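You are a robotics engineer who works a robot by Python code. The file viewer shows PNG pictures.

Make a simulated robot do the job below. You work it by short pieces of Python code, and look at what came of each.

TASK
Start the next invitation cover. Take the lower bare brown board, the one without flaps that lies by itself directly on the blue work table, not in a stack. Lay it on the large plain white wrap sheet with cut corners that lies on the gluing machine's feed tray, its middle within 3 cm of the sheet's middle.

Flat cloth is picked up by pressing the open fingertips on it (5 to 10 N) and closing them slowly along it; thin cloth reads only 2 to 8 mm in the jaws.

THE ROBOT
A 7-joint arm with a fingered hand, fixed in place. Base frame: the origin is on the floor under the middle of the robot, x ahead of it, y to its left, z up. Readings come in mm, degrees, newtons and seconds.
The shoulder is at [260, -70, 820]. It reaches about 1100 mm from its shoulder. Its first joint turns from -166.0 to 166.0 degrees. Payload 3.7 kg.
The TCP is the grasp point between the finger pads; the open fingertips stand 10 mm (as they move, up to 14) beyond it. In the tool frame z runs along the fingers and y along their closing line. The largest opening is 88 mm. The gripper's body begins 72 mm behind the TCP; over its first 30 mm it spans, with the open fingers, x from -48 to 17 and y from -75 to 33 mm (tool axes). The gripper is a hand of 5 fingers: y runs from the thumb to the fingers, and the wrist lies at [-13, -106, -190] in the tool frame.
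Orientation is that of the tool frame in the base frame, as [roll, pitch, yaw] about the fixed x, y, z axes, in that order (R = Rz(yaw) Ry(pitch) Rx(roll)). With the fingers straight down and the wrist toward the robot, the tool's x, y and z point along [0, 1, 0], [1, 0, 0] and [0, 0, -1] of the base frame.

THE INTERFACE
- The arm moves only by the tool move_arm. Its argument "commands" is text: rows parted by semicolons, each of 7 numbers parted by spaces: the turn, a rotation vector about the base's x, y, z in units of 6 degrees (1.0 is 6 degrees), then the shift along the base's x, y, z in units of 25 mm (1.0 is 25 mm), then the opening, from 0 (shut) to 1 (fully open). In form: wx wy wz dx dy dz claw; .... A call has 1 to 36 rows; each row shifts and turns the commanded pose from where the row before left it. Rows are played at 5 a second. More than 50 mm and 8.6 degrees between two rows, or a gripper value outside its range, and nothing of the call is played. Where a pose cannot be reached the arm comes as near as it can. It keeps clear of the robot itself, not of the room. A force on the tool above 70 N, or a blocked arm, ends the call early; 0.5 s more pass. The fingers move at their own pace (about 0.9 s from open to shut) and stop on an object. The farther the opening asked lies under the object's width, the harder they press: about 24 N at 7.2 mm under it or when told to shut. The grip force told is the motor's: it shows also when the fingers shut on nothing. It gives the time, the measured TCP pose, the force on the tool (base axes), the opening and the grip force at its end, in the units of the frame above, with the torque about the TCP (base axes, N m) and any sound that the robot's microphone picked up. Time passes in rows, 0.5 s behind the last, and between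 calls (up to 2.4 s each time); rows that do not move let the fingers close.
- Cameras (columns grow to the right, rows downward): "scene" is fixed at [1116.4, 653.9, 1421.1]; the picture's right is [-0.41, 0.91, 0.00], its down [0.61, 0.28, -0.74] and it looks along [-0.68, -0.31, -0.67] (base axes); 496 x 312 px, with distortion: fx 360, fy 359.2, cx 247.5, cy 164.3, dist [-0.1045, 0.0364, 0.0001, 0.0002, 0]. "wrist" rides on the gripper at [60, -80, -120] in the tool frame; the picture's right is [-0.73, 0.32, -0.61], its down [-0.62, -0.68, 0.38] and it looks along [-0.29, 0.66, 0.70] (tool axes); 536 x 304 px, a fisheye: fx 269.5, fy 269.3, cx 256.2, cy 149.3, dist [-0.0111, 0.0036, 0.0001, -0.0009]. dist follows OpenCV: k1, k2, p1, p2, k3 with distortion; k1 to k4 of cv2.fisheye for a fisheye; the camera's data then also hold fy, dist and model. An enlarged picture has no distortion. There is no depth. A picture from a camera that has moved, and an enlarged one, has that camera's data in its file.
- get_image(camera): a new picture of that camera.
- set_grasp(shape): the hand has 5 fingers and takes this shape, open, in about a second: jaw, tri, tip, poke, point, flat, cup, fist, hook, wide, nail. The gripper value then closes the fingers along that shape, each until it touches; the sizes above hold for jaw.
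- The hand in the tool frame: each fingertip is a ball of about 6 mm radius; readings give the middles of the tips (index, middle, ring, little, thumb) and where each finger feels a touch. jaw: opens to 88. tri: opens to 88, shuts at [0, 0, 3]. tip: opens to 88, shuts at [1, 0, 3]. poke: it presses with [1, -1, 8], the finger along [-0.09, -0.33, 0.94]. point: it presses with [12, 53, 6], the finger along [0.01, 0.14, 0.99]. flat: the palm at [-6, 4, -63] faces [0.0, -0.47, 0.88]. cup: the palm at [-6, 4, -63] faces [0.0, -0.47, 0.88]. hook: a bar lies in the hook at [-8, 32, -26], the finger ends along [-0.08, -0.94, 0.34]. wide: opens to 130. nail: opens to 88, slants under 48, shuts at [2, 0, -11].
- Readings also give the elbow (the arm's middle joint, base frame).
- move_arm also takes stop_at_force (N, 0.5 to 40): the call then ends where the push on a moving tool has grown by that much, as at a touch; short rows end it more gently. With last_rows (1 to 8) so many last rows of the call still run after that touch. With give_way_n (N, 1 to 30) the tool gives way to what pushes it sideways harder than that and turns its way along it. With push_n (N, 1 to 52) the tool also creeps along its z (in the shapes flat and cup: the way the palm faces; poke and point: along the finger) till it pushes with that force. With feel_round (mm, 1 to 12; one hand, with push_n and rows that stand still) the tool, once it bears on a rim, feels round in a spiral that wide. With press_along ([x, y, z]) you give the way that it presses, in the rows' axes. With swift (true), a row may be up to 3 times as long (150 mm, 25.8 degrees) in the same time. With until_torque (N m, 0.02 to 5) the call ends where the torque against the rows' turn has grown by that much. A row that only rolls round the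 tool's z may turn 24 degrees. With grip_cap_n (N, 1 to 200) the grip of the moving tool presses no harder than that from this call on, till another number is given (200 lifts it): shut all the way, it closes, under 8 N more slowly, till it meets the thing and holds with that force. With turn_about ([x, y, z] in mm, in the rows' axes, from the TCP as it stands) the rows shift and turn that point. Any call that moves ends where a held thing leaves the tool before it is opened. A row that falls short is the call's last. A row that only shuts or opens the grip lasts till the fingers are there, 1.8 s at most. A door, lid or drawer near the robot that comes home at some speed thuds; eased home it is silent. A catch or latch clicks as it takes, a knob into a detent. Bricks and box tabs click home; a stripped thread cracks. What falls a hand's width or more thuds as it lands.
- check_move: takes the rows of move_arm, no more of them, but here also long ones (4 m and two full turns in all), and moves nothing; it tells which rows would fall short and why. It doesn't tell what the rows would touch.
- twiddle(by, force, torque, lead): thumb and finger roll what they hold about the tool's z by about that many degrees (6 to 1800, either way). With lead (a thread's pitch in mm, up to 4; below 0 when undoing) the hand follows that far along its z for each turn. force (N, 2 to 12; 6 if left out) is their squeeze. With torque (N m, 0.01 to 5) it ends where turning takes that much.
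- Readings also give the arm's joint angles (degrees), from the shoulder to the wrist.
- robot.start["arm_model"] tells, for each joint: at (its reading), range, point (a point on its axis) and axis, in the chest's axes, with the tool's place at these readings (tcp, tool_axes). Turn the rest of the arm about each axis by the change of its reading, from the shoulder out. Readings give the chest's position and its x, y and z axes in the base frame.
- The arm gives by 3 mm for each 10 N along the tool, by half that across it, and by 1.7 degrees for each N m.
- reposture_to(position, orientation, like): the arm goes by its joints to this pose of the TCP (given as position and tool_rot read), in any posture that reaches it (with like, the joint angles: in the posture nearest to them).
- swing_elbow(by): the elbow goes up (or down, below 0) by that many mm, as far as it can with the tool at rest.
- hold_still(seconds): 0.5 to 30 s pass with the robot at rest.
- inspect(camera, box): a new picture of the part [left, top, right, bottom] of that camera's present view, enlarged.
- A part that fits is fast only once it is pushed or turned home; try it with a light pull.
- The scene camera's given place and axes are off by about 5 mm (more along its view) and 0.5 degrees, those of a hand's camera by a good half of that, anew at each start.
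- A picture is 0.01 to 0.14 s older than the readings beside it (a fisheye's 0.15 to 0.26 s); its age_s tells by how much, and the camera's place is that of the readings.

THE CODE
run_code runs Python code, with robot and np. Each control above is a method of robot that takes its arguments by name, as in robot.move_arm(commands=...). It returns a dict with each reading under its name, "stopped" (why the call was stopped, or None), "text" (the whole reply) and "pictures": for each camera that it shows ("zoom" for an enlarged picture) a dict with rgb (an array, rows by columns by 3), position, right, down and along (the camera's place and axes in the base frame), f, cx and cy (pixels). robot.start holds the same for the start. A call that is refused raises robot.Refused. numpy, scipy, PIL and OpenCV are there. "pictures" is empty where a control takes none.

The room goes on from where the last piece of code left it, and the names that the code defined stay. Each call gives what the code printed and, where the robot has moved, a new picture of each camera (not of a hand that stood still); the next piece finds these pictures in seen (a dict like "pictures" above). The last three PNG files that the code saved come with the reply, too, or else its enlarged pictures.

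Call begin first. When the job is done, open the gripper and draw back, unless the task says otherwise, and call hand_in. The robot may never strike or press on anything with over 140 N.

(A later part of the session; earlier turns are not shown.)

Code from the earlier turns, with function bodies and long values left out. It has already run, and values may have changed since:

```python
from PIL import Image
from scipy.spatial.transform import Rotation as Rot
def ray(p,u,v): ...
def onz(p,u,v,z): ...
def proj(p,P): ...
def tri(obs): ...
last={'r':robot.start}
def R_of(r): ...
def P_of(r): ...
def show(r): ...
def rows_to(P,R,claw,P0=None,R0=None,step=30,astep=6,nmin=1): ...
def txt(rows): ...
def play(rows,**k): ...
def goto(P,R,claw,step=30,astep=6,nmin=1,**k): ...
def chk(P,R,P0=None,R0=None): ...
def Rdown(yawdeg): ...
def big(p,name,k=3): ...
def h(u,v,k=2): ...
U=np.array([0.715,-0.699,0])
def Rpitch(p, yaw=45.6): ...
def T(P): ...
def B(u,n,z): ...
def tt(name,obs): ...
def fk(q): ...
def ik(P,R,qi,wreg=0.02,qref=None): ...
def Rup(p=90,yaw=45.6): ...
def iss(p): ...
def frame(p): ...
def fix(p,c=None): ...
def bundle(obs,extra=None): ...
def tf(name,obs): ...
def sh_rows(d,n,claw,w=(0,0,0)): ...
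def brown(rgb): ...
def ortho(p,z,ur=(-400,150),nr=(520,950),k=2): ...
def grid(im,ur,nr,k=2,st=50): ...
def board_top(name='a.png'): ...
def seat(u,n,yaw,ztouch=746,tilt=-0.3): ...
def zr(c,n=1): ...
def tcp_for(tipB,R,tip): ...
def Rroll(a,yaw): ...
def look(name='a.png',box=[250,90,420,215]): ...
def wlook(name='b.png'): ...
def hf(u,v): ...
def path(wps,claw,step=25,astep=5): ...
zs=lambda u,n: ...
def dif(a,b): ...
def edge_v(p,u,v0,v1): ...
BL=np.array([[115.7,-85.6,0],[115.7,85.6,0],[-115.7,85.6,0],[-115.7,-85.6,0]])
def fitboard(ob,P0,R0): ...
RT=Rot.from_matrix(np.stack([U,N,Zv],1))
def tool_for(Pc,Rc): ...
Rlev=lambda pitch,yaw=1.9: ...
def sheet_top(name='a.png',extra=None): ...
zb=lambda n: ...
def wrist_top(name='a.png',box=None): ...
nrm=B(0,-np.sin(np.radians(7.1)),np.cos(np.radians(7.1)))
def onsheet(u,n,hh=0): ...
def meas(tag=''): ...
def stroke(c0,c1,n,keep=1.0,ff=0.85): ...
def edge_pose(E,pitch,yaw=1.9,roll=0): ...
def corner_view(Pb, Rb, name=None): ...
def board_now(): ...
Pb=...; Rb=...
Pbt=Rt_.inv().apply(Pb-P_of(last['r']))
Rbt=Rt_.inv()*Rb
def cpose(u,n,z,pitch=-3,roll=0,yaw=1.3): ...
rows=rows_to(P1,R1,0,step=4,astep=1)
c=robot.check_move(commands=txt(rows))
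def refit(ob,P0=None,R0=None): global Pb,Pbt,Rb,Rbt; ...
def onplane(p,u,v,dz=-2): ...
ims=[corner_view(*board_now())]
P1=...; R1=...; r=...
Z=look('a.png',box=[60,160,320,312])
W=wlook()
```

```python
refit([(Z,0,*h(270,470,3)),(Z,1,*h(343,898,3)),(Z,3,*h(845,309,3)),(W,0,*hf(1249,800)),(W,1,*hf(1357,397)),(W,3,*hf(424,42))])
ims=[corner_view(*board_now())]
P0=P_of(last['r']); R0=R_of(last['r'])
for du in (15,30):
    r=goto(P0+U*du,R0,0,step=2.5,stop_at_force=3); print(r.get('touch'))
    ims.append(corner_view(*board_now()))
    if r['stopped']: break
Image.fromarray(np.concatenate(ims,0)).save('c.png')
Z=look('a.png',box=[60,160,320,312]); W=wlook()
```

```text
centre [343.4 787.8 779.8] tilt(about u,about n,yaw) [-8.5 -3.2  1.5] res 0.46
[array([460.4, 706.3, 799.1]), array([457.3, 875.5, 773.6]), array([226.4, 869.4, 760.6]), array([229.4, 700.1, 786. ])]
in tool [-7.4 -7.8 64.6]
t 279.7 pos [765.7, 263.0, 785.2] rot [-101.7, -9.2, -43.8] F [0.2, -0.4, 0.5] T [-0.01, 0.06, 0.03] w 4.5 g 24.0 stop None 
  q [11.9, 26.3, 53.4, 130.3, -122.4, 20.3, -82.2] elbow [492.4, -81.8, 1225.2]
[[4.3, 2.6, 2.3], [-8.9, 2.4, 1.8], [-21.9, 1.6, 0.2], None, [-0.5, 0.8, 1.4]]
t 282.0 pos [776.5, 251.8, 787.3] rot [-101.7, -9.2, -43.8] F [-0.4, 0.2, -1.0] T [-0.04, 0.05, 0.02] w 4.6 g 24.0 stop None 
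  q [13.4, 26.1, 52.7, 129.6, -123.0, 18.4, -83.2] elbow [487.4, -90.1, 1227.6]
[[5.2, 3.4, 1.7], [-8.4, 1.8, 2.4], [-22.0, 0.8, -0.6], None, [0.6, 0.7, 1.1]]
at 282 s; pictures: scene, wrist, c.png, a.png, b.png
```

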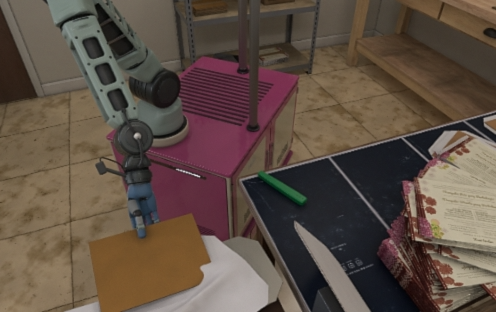

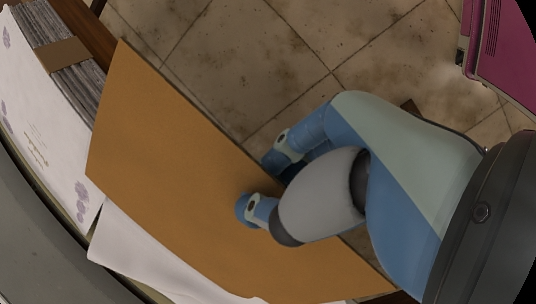

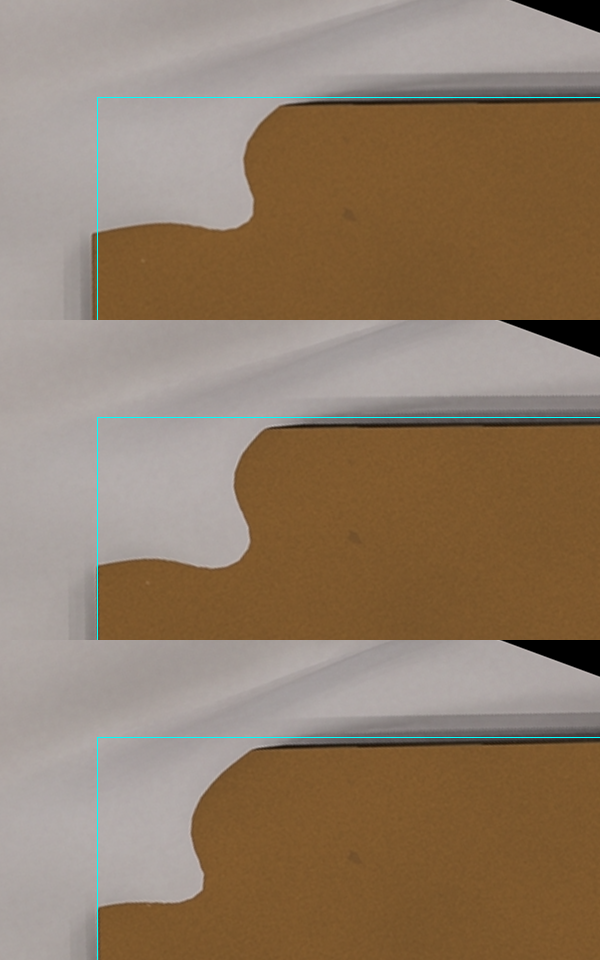

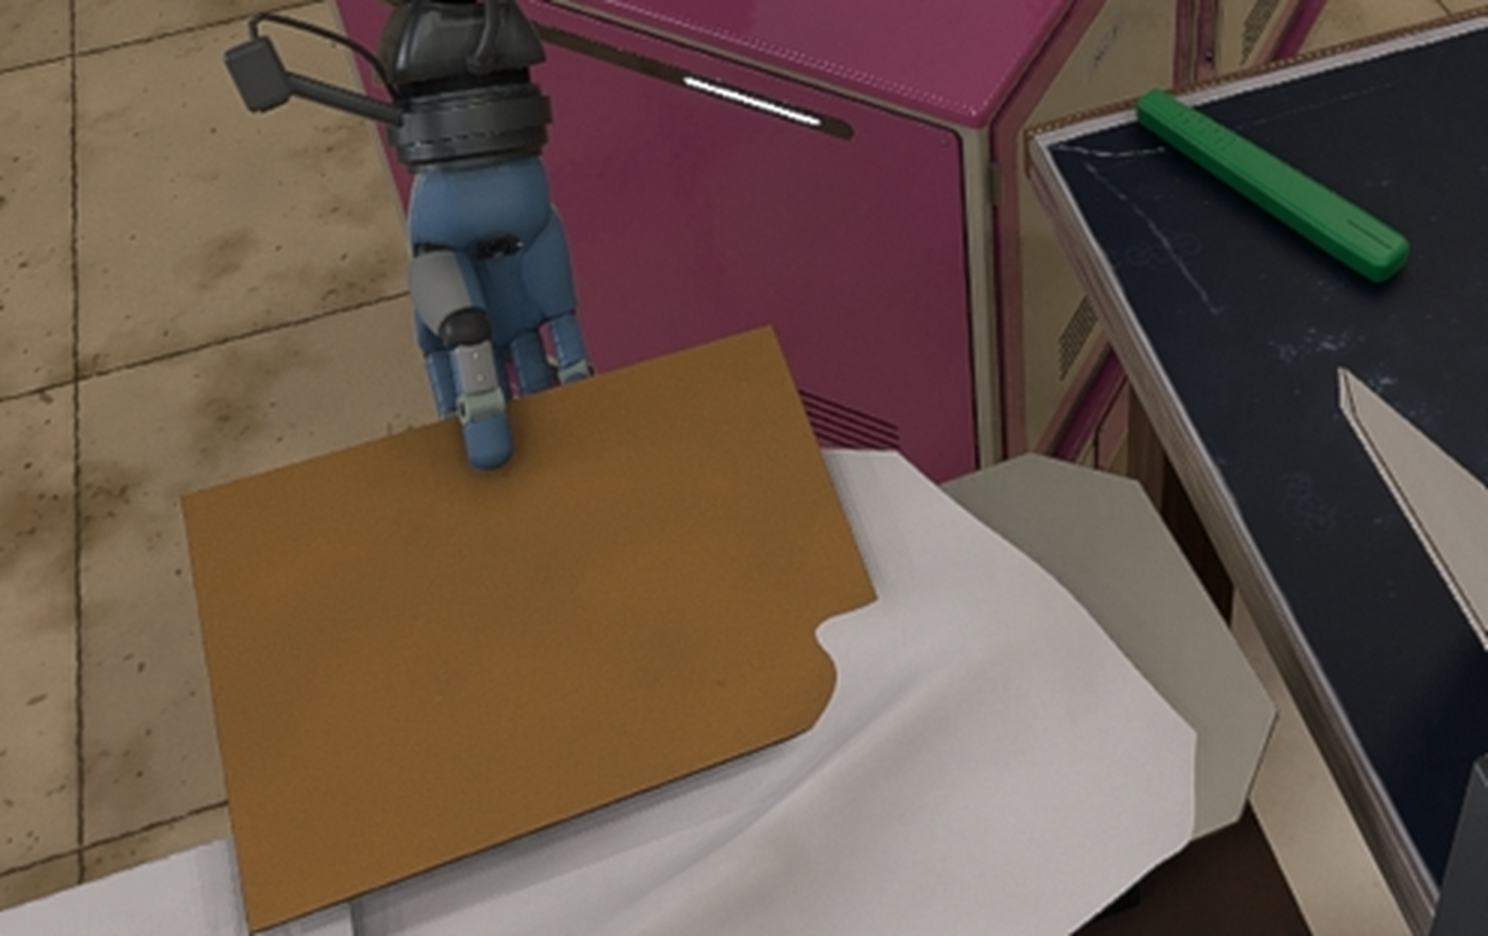

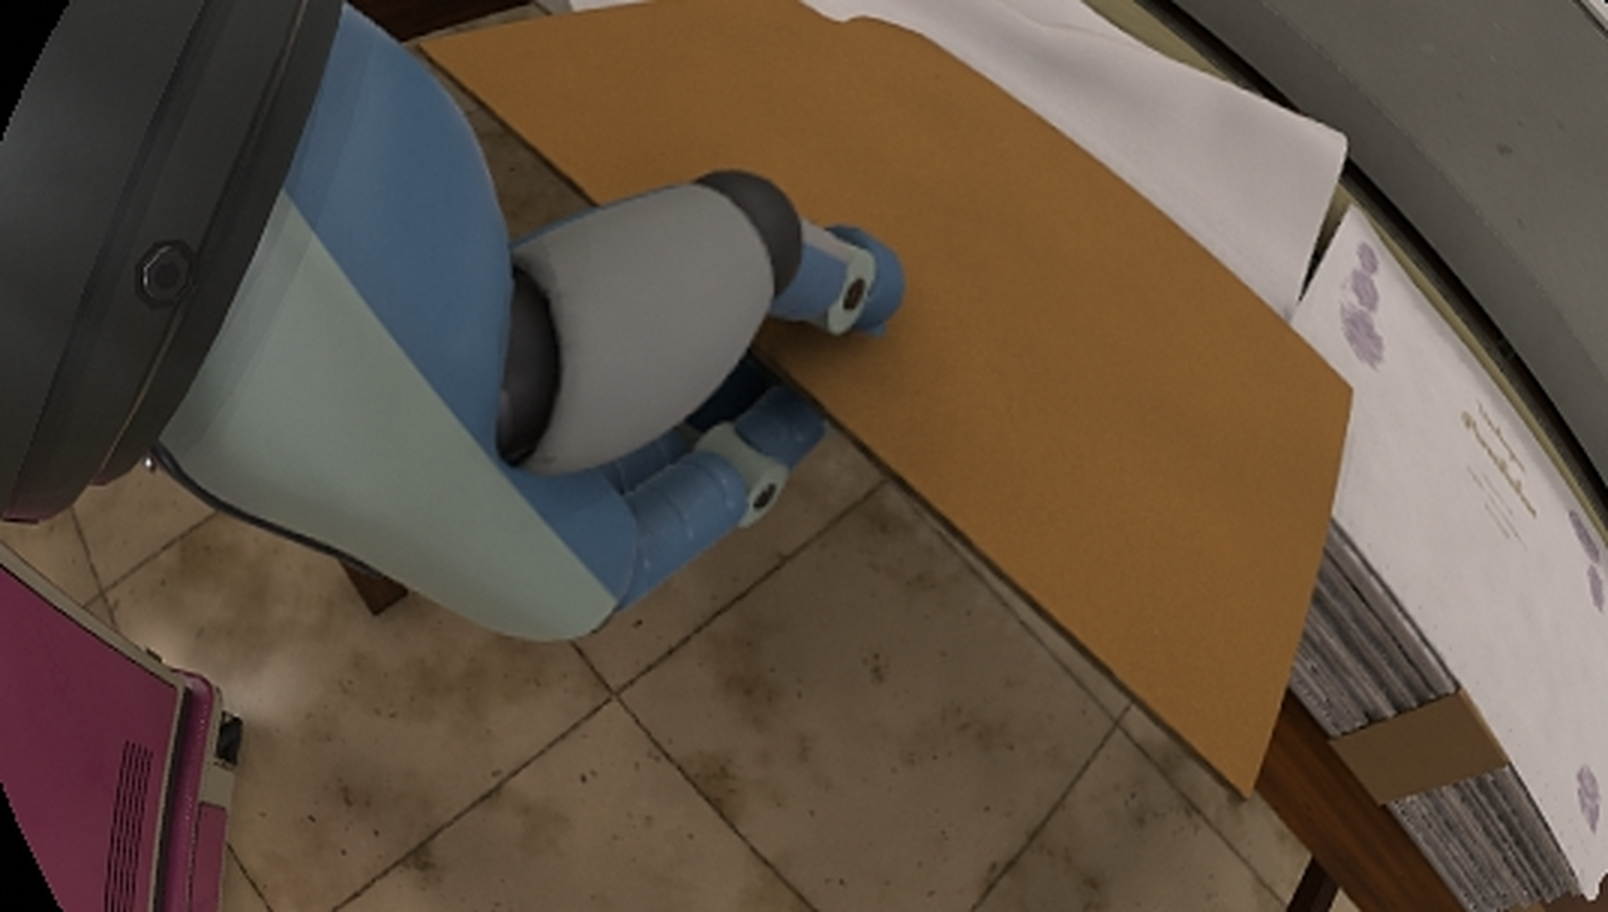

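```python
ims=[corner_view(*board_now())]
P0=P_of(last['r'])
for du,dn in ((12,-6),(24,-12)):
    r=goto(P0+B(du,dn,0),R0,0,step=2.5,stop_at_force=3); print(r.get('touch'))
    ims.append(corner_view(*board_now()))
    if r['stopped']: break
Image.fromarray(np.concatenate(ims,0)).save('c.png')
Z=look('a.png',box=[60,160,320,312]); W=wlook()
```

```text
t 283.8 pos [781.3, 238.9, 787.6] rot [-101.8, -9.2, -43.8] F [0.0, -0.7, -0.4] T [0.01, -0.02, 0.03] w 4.6 g 23.7 stop None 
  q [15.6, 26.0, 53.2, 130.0, -124.7, 17.4, -82.8] elbow [488.4, -97.6, 1230.3]
[[4.9, 2.8, 2.2], [-9.8, 3.0, 2.1], [-21.8, 0.4, -0.1], None, [0.4, 0.7, 0.7]]
t 285.3 pos [785.7, 225.5, 788.0] rot [-101.8, -9.2, -43.8] F [0.2, 0.2, -0.3] T [0.0, 0.05, 0.06] w 3.7 g 23.5 stop None 
  q [17.8, 26.1, 53.7, 130.4, -126.4, 16.7, -82.5] elbow [486.8, -108.8, 1228.7]
[[5.6, 2.8, 2.3], [-9.2, 2.0, 1.6], [-21.7, 1.0, 0.4], None, [0.2, 1.1, 0.9]]
at 286 s; pictures: scene, wrist, c.png, a.png, b.png
```

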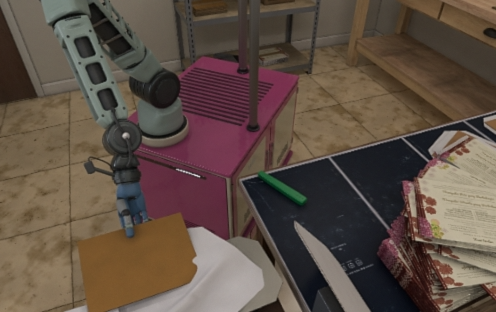

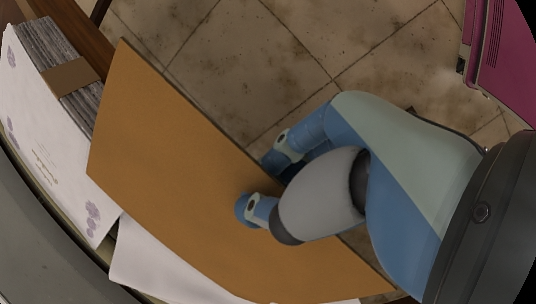

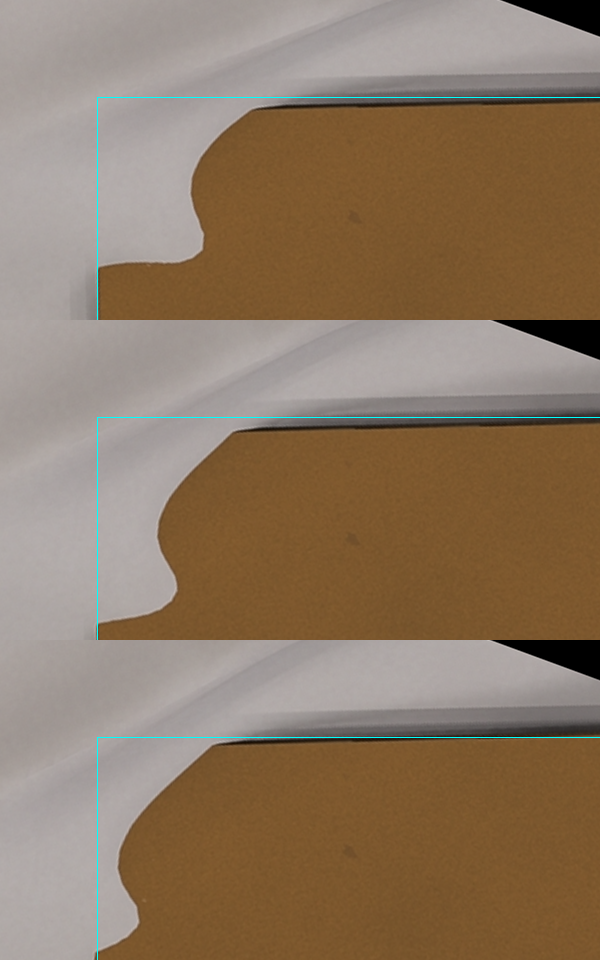

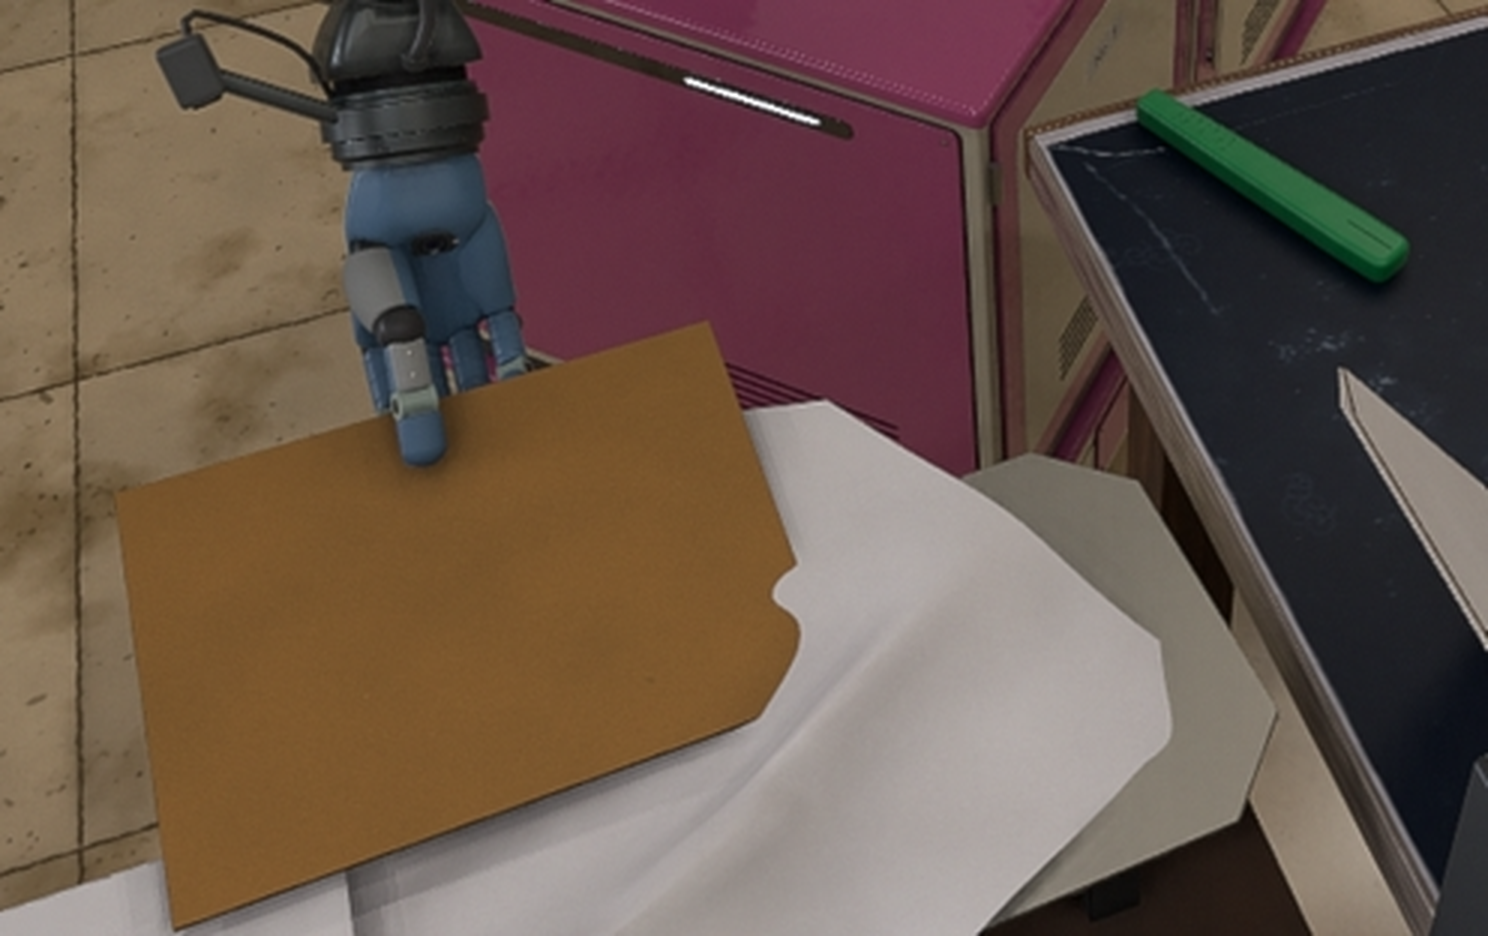

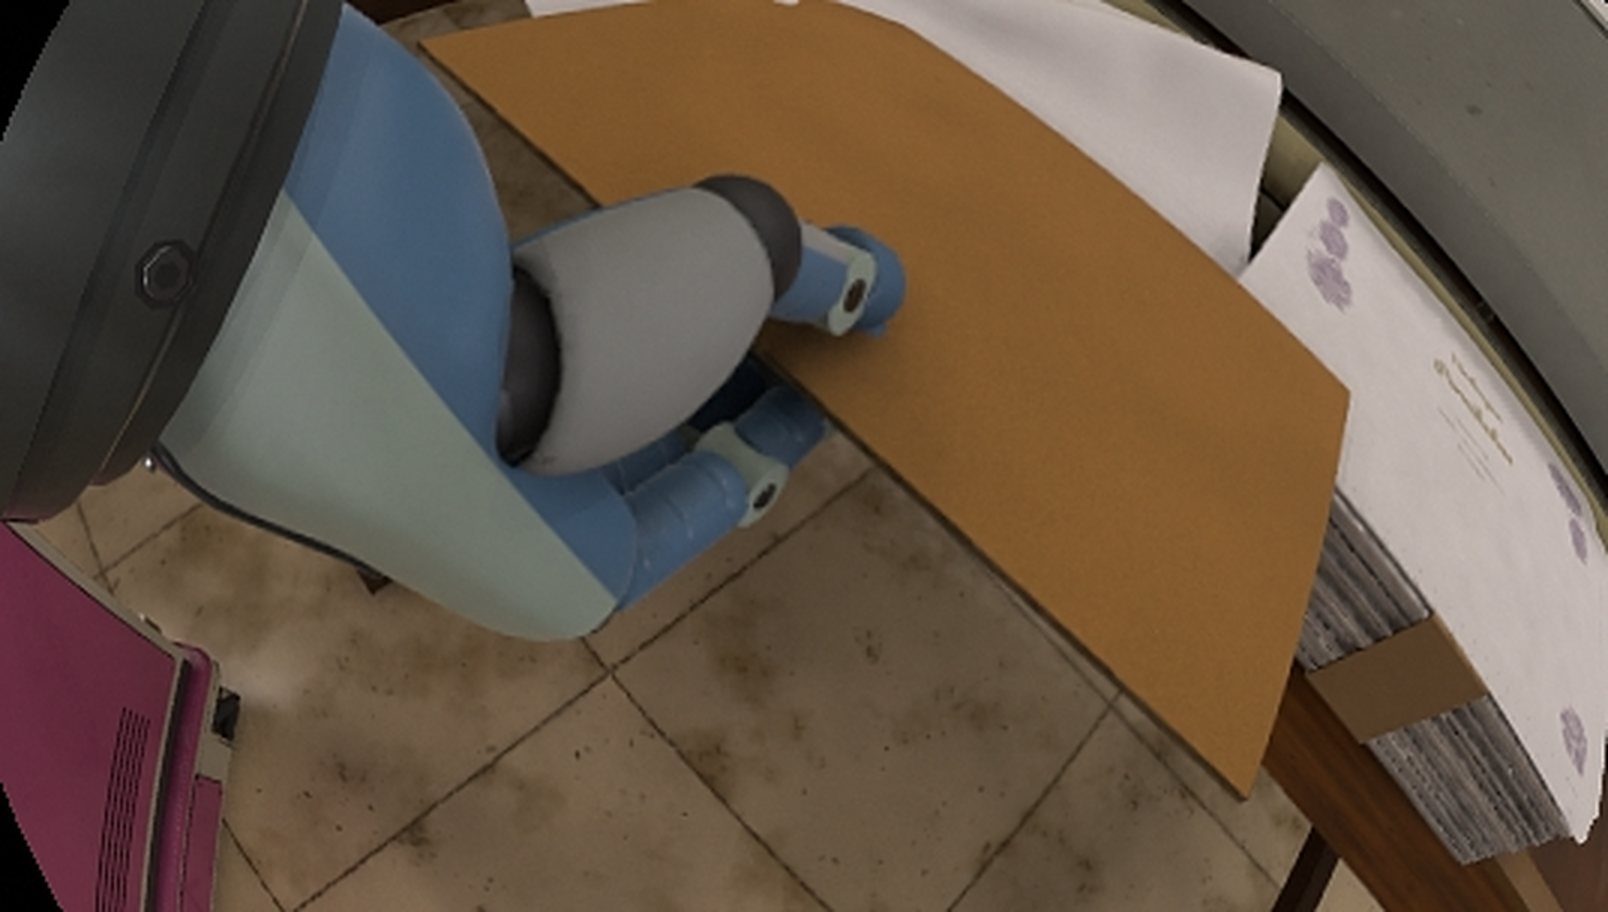

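```python
refit([(Z,0,*h(116,493,3)),(Z,1,*h(175,932,3)),(Z,3,*h(708,320,3)),(W,0,*hf(1246,797)),(W,1,*hf(1350,393)),(W,3,*hf(418,40))])
ims=[]
P0=P_of(last['r'])
for du,dn,dz in ((12,0,4),(24,0,7),(36,0,9)):
    r=goto(P0+B(du,dn,dz),R0,0,step=2.5,stop_at_force=3); print(r.get('touch'))
    ims.append(corner_view(*board_now()))
    if r['stopped']: break
Image.fromarray(np.concatenate(ims,0)).save('c.png')
Z=look('a.png',box=[50,160,310,312]); W=wlook()
```

```text
centre [396.6 774.7 780.4] tilt(about u,about n,yaw) [-8.3 -2.1  2.6] res 0.62
[array([515.4, 695.3, 797. ]), array([508.8, 864.5, 772.3]), array([277.8, 854.2, 763.7]), array([284.4, 684.9, 788.4])]
in tool [-8.  -6.9 64.3]
t 287.2 pos [794.6, 216.3, 791.3] rot [-101.8, -9.2, -43.7] F [0.2, 0.6, -0.5] T [-0.03, 0.02, -0.03] w 3.8 g 24.0 stop None 
  q [18.5, 25.4, 52.8, 129.7, -126.2, 14.7, -83.5] elbow [481.1, -108.0, 1230.3]
[[5.0, 4.8, 2.5], [-8.8, 1.5, 1.5], [-21.9, 0.2, 0.4], None, [0.2, 1.4, 1.7]]
t 288.6 pos [802.8, 209.6, 795.3] rot [-101.7, -9.1, -43.8] F [-0.6, -0.1, -0.8] T [-0.02, 0.0, 0.04] w 3.8 g 23.8 stop None 
  q [19.1, 25.1, 51.9, 129.0, -126.2, 13.1, -84.4] elbow [480.6, -110.4, 1233.3]
[[5.1, 3.8, 1.4], [-8.8, 1.9, 1.7], [-21.1, 0.2, -0.1], None, [0.3, 1.3, 0.2]]
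t 290.1 pos [810.0, 201.4, 796.8] rot [-101.4, -8.9, -44.2] F [-0.2, 0.1, -0.8] T [-0.05, 0.01, 0.02] w 3.8 g 24.2 stop None 
  q [20.5, 25.4, 51.9, 128.3, -126.9, 12.2, -84.4] elbow [479.6, -117.8, 1228.6]
[[4.9, 4.3, 1.3], [-9.5, 2.4, 1.8], [-22.1, -1.0, -0.2], None, [0.7, 0.9, 0.6]]
at 290 s; pictures: scene, wrist, c.png, a.png, b.png
```

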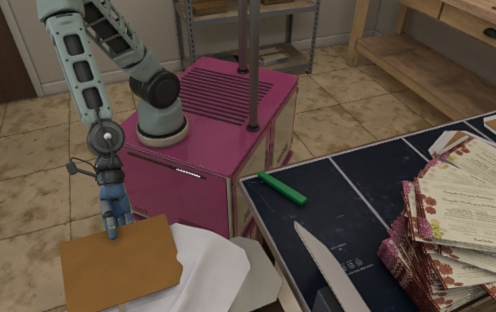

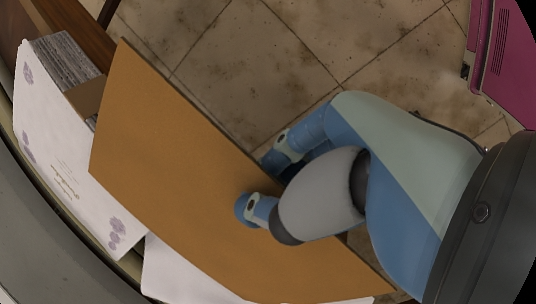

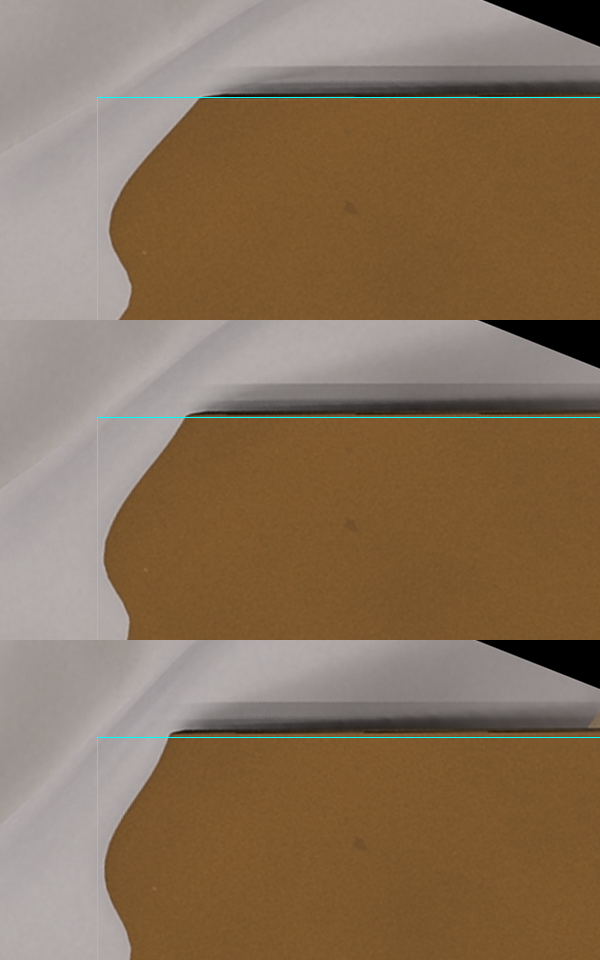

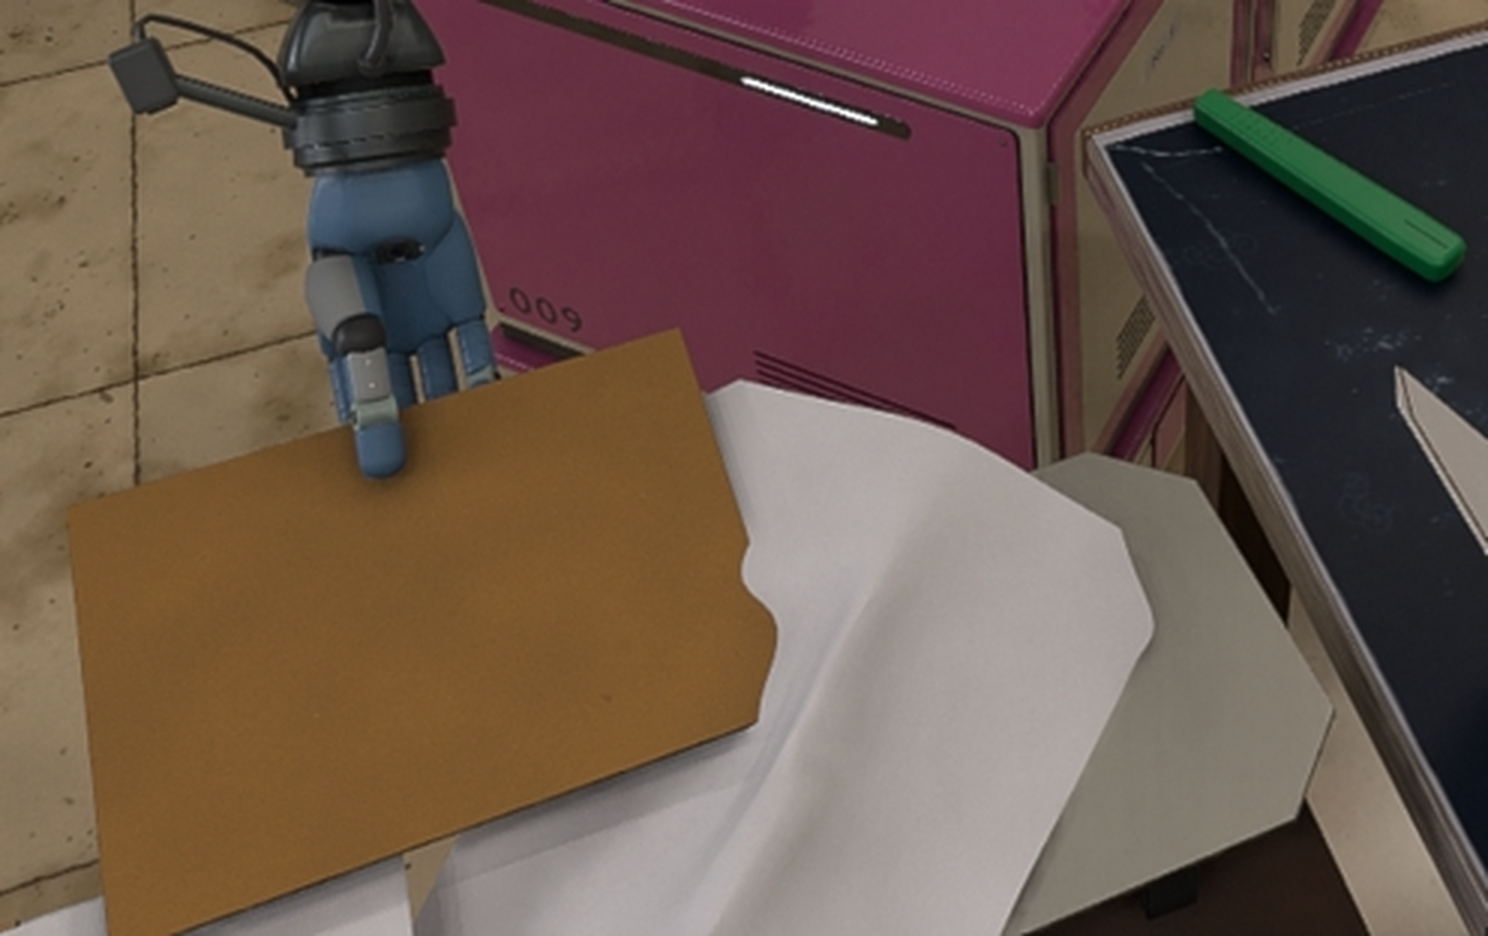

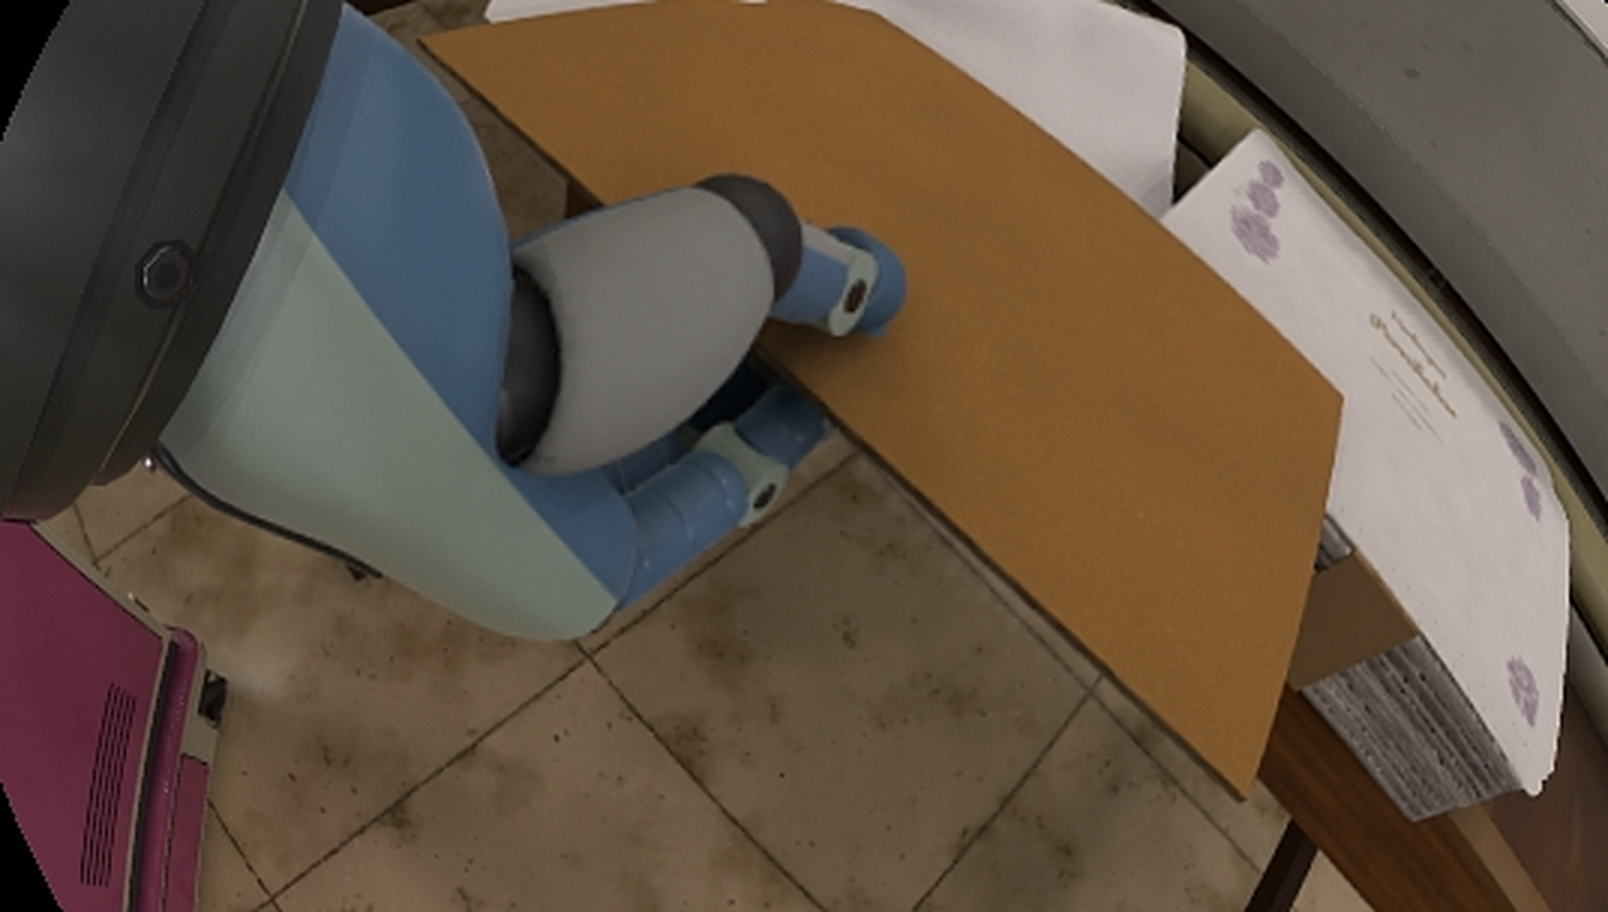

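```python
ims=[]
P0=P_of(last['r'])
for du,dn,dz in ((10,8,0),(20,16,0),(30,22,1)):
    r=goto(P0+B(du,dn,dz),R0,0,step=2.5,stop_at_force=3); print(r.get('touch'))
    ims.append(corner_view(*board_now()))
    if r['stopped']: break
Image.fromarray(np.concatenate(ims,0)).save('c.png')
Z=look('a.png',box=[50,160,310,312]); W=wlook()
```

```text
t 291.7 pos [823.5, 199.8, 795.3] rot [-101.7, -9.3, -44.3] F [0.2, -0.6, -0.4] T [-0.06, 0.0, 0.05] w 2.6 g 23.9 stop None 
  q [18.3, 25.4, 48.8, 126.6, -125.5, 10.9, -86.4] elbow [484.8, -110.6, 1227.3]
[[5.4, 3.5, 1.6], [-9.3, 2.3, 3.4], [-22.7, 1.3, -0.2], [-36.3, -0.4, -10.5], [-0.1, 0.8, 1.0]]
t 293.1 pos [835.0, 197.8, 797.9] rot [-101.7, -9.2, -43.6] F [0.9, 0.6, -1.0] T [0.01, 0.02, 0.02] w 2.3 g 24.8 stop None 
  q [16.7, 25.5, 46.1, 124.8, -124.5, 8.6, -88.2] elbow [482.9, -105.4, 1229.5]
[[6.3, 4.3, 2.1], [-9.7, 1.8, 3.0], [-22.3, 1.8, -0.2], [-35.9, -0.3, -11.0], [0.0, 1.0, 1.0]]
t 294.8 pos [846.4, 196.8, 798.3] rot [-101.7, -9.2, -43.7] F [0.4, 0.6, -0.7] T [-0.02, 0.03, 0.02] w 2.9 g 23.6 stop None 
  q [15.1, 25.7, 43.7, 123.3, -123.6, 7.4, -89.4] elbow [488.6, -102.2, 1224.9]
[[6.0, 3.3, 2.7], [-8.0, 1.6, 0.9], [-22.9, 1.3, 0.1], [-36.4, 0.5, -11.4], [0.3, 1.0, 0.5]]
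at 295 s; pictures: scene, wrist, c.png, a.png, b.png
```

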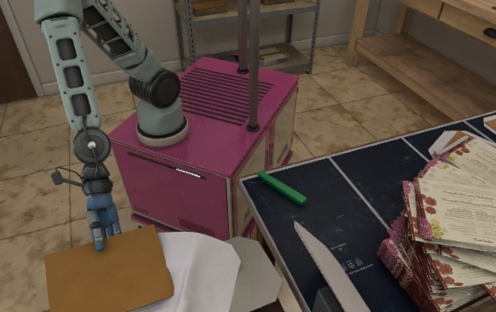

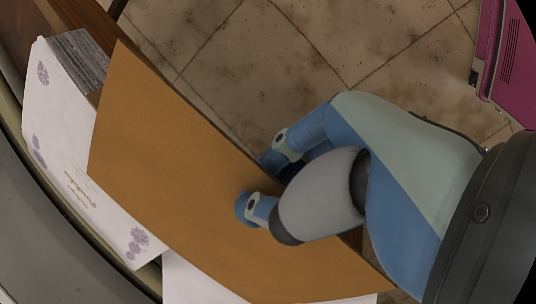

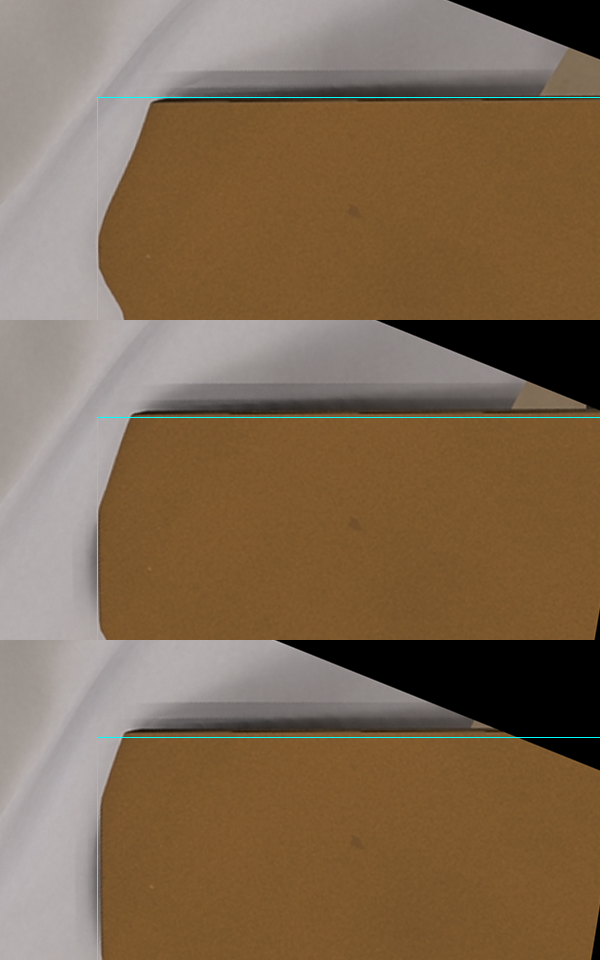

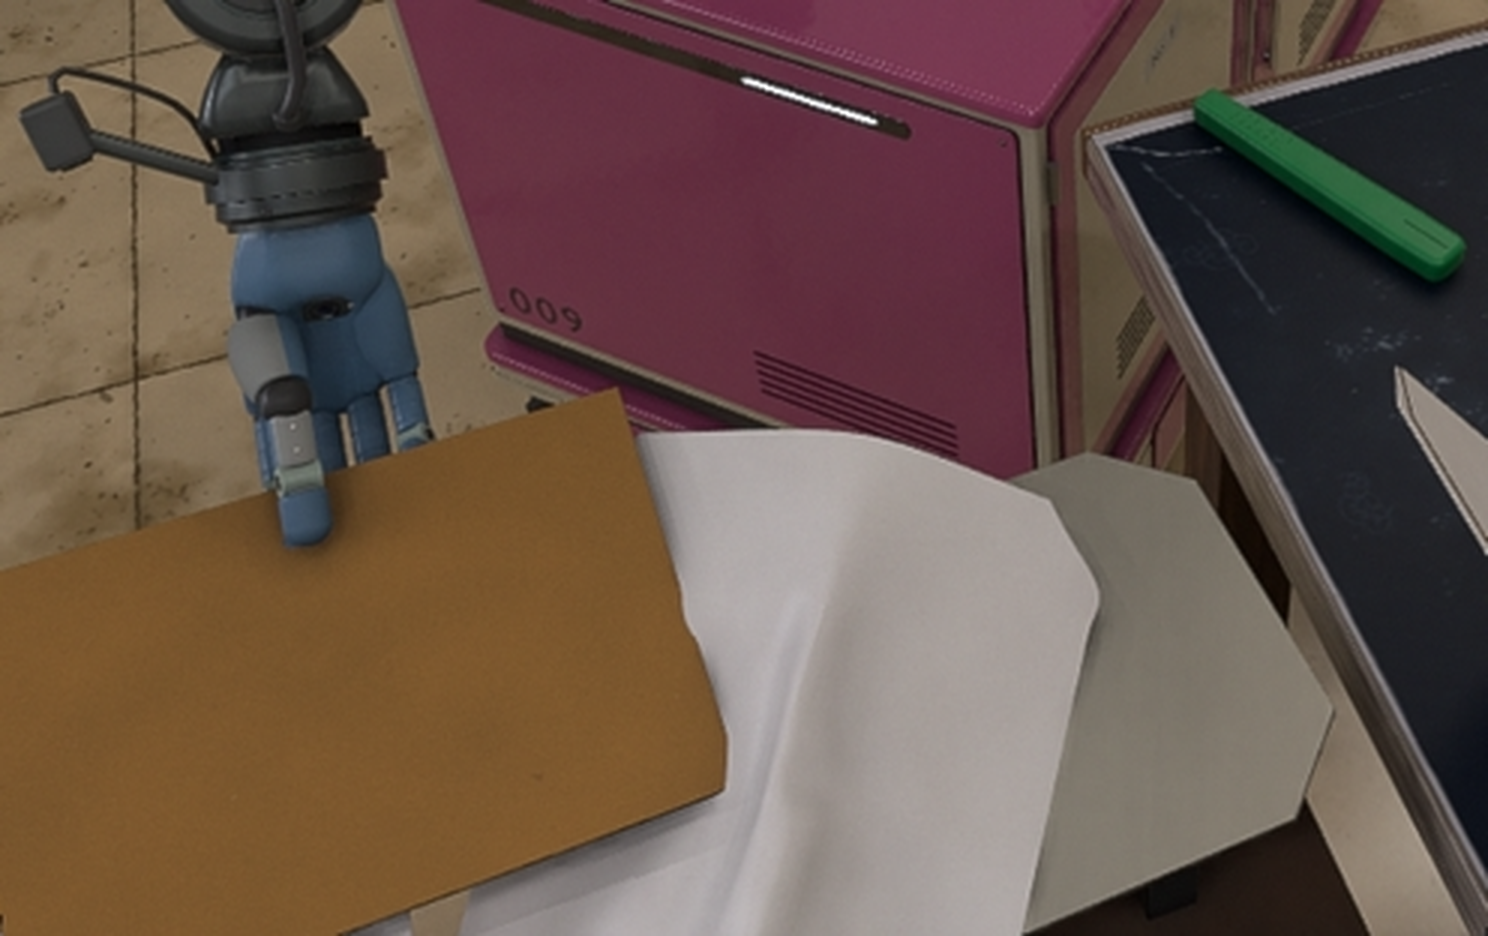

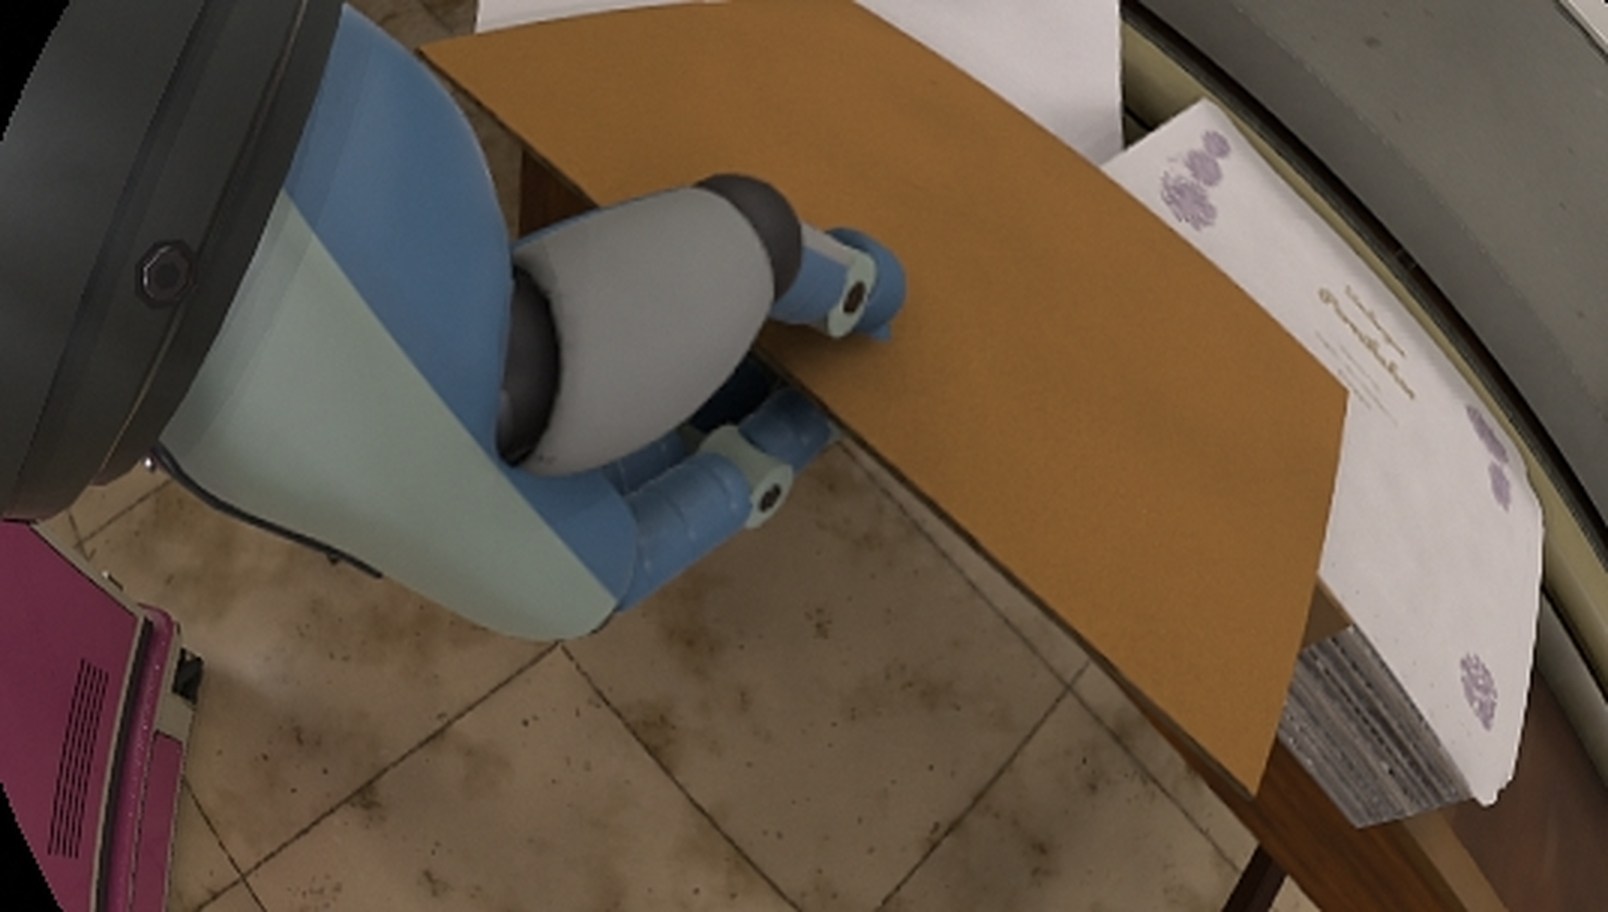

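```python
ims=[]
P0=P_of(last['r'])
for du,dn,dz in ((7,5,1),(14,9,3)):
    r=goto(P0+B(du,dn,dz),R0,0,step=2.5,stop_at_force=3); print(r.get('touch'))
    ims.append(corner_view(*board_now()))
    if r['stopped']: break
Image.fromarray(np.concatenate(ims,0)).save('c.png')
Z=look('a.png',box=[50,160,310,312]); W=wlook()
```

```text
t 296.2 pos [855.3, 196.6, 799.1] rot [-101.8, -9.1, -44.2] F [-0.4, 0.8, -0.4] T [-0.02, 0.04, 0.03] w 2.9 g 23.6 stop None 
  q [13.1, 25.6, 40.9, 122.0, -122.2, 6.2, -90.3] elbow [489.2, -96.4, 1226.7]
[[6.3, 3.6, 2.5], [-8.7, 2.2, 1.8], [-23.1, 1.0, 0.4], [-36.1, -0.4, -11.6], [-0.1, 2.0, 1.0]]
t 297.5 pos [863.6, 193.5, 801.1] rot [-101.5, -9.3, -43.8] F [0.6, -0.2, -0.5] T [-0.02, 0.03, -0.02] w 2.9 g 24.0 stop None 
  q [13.8, 26.1, 41.0, 121.2, -122.9, 5.4, -90.8] elbow [493.8, -100.5, 1225.3]
[[5.6, 3.8, 2.6], [-8.1, 2.2, 1.4], [-22.9, 1.7, 0.8], [-36.2, -0.3, -10.8], [0.5, 1.6, 1.0]]
at 297 s; pictures: scene, wrist, c.png, a.png, b.png
```

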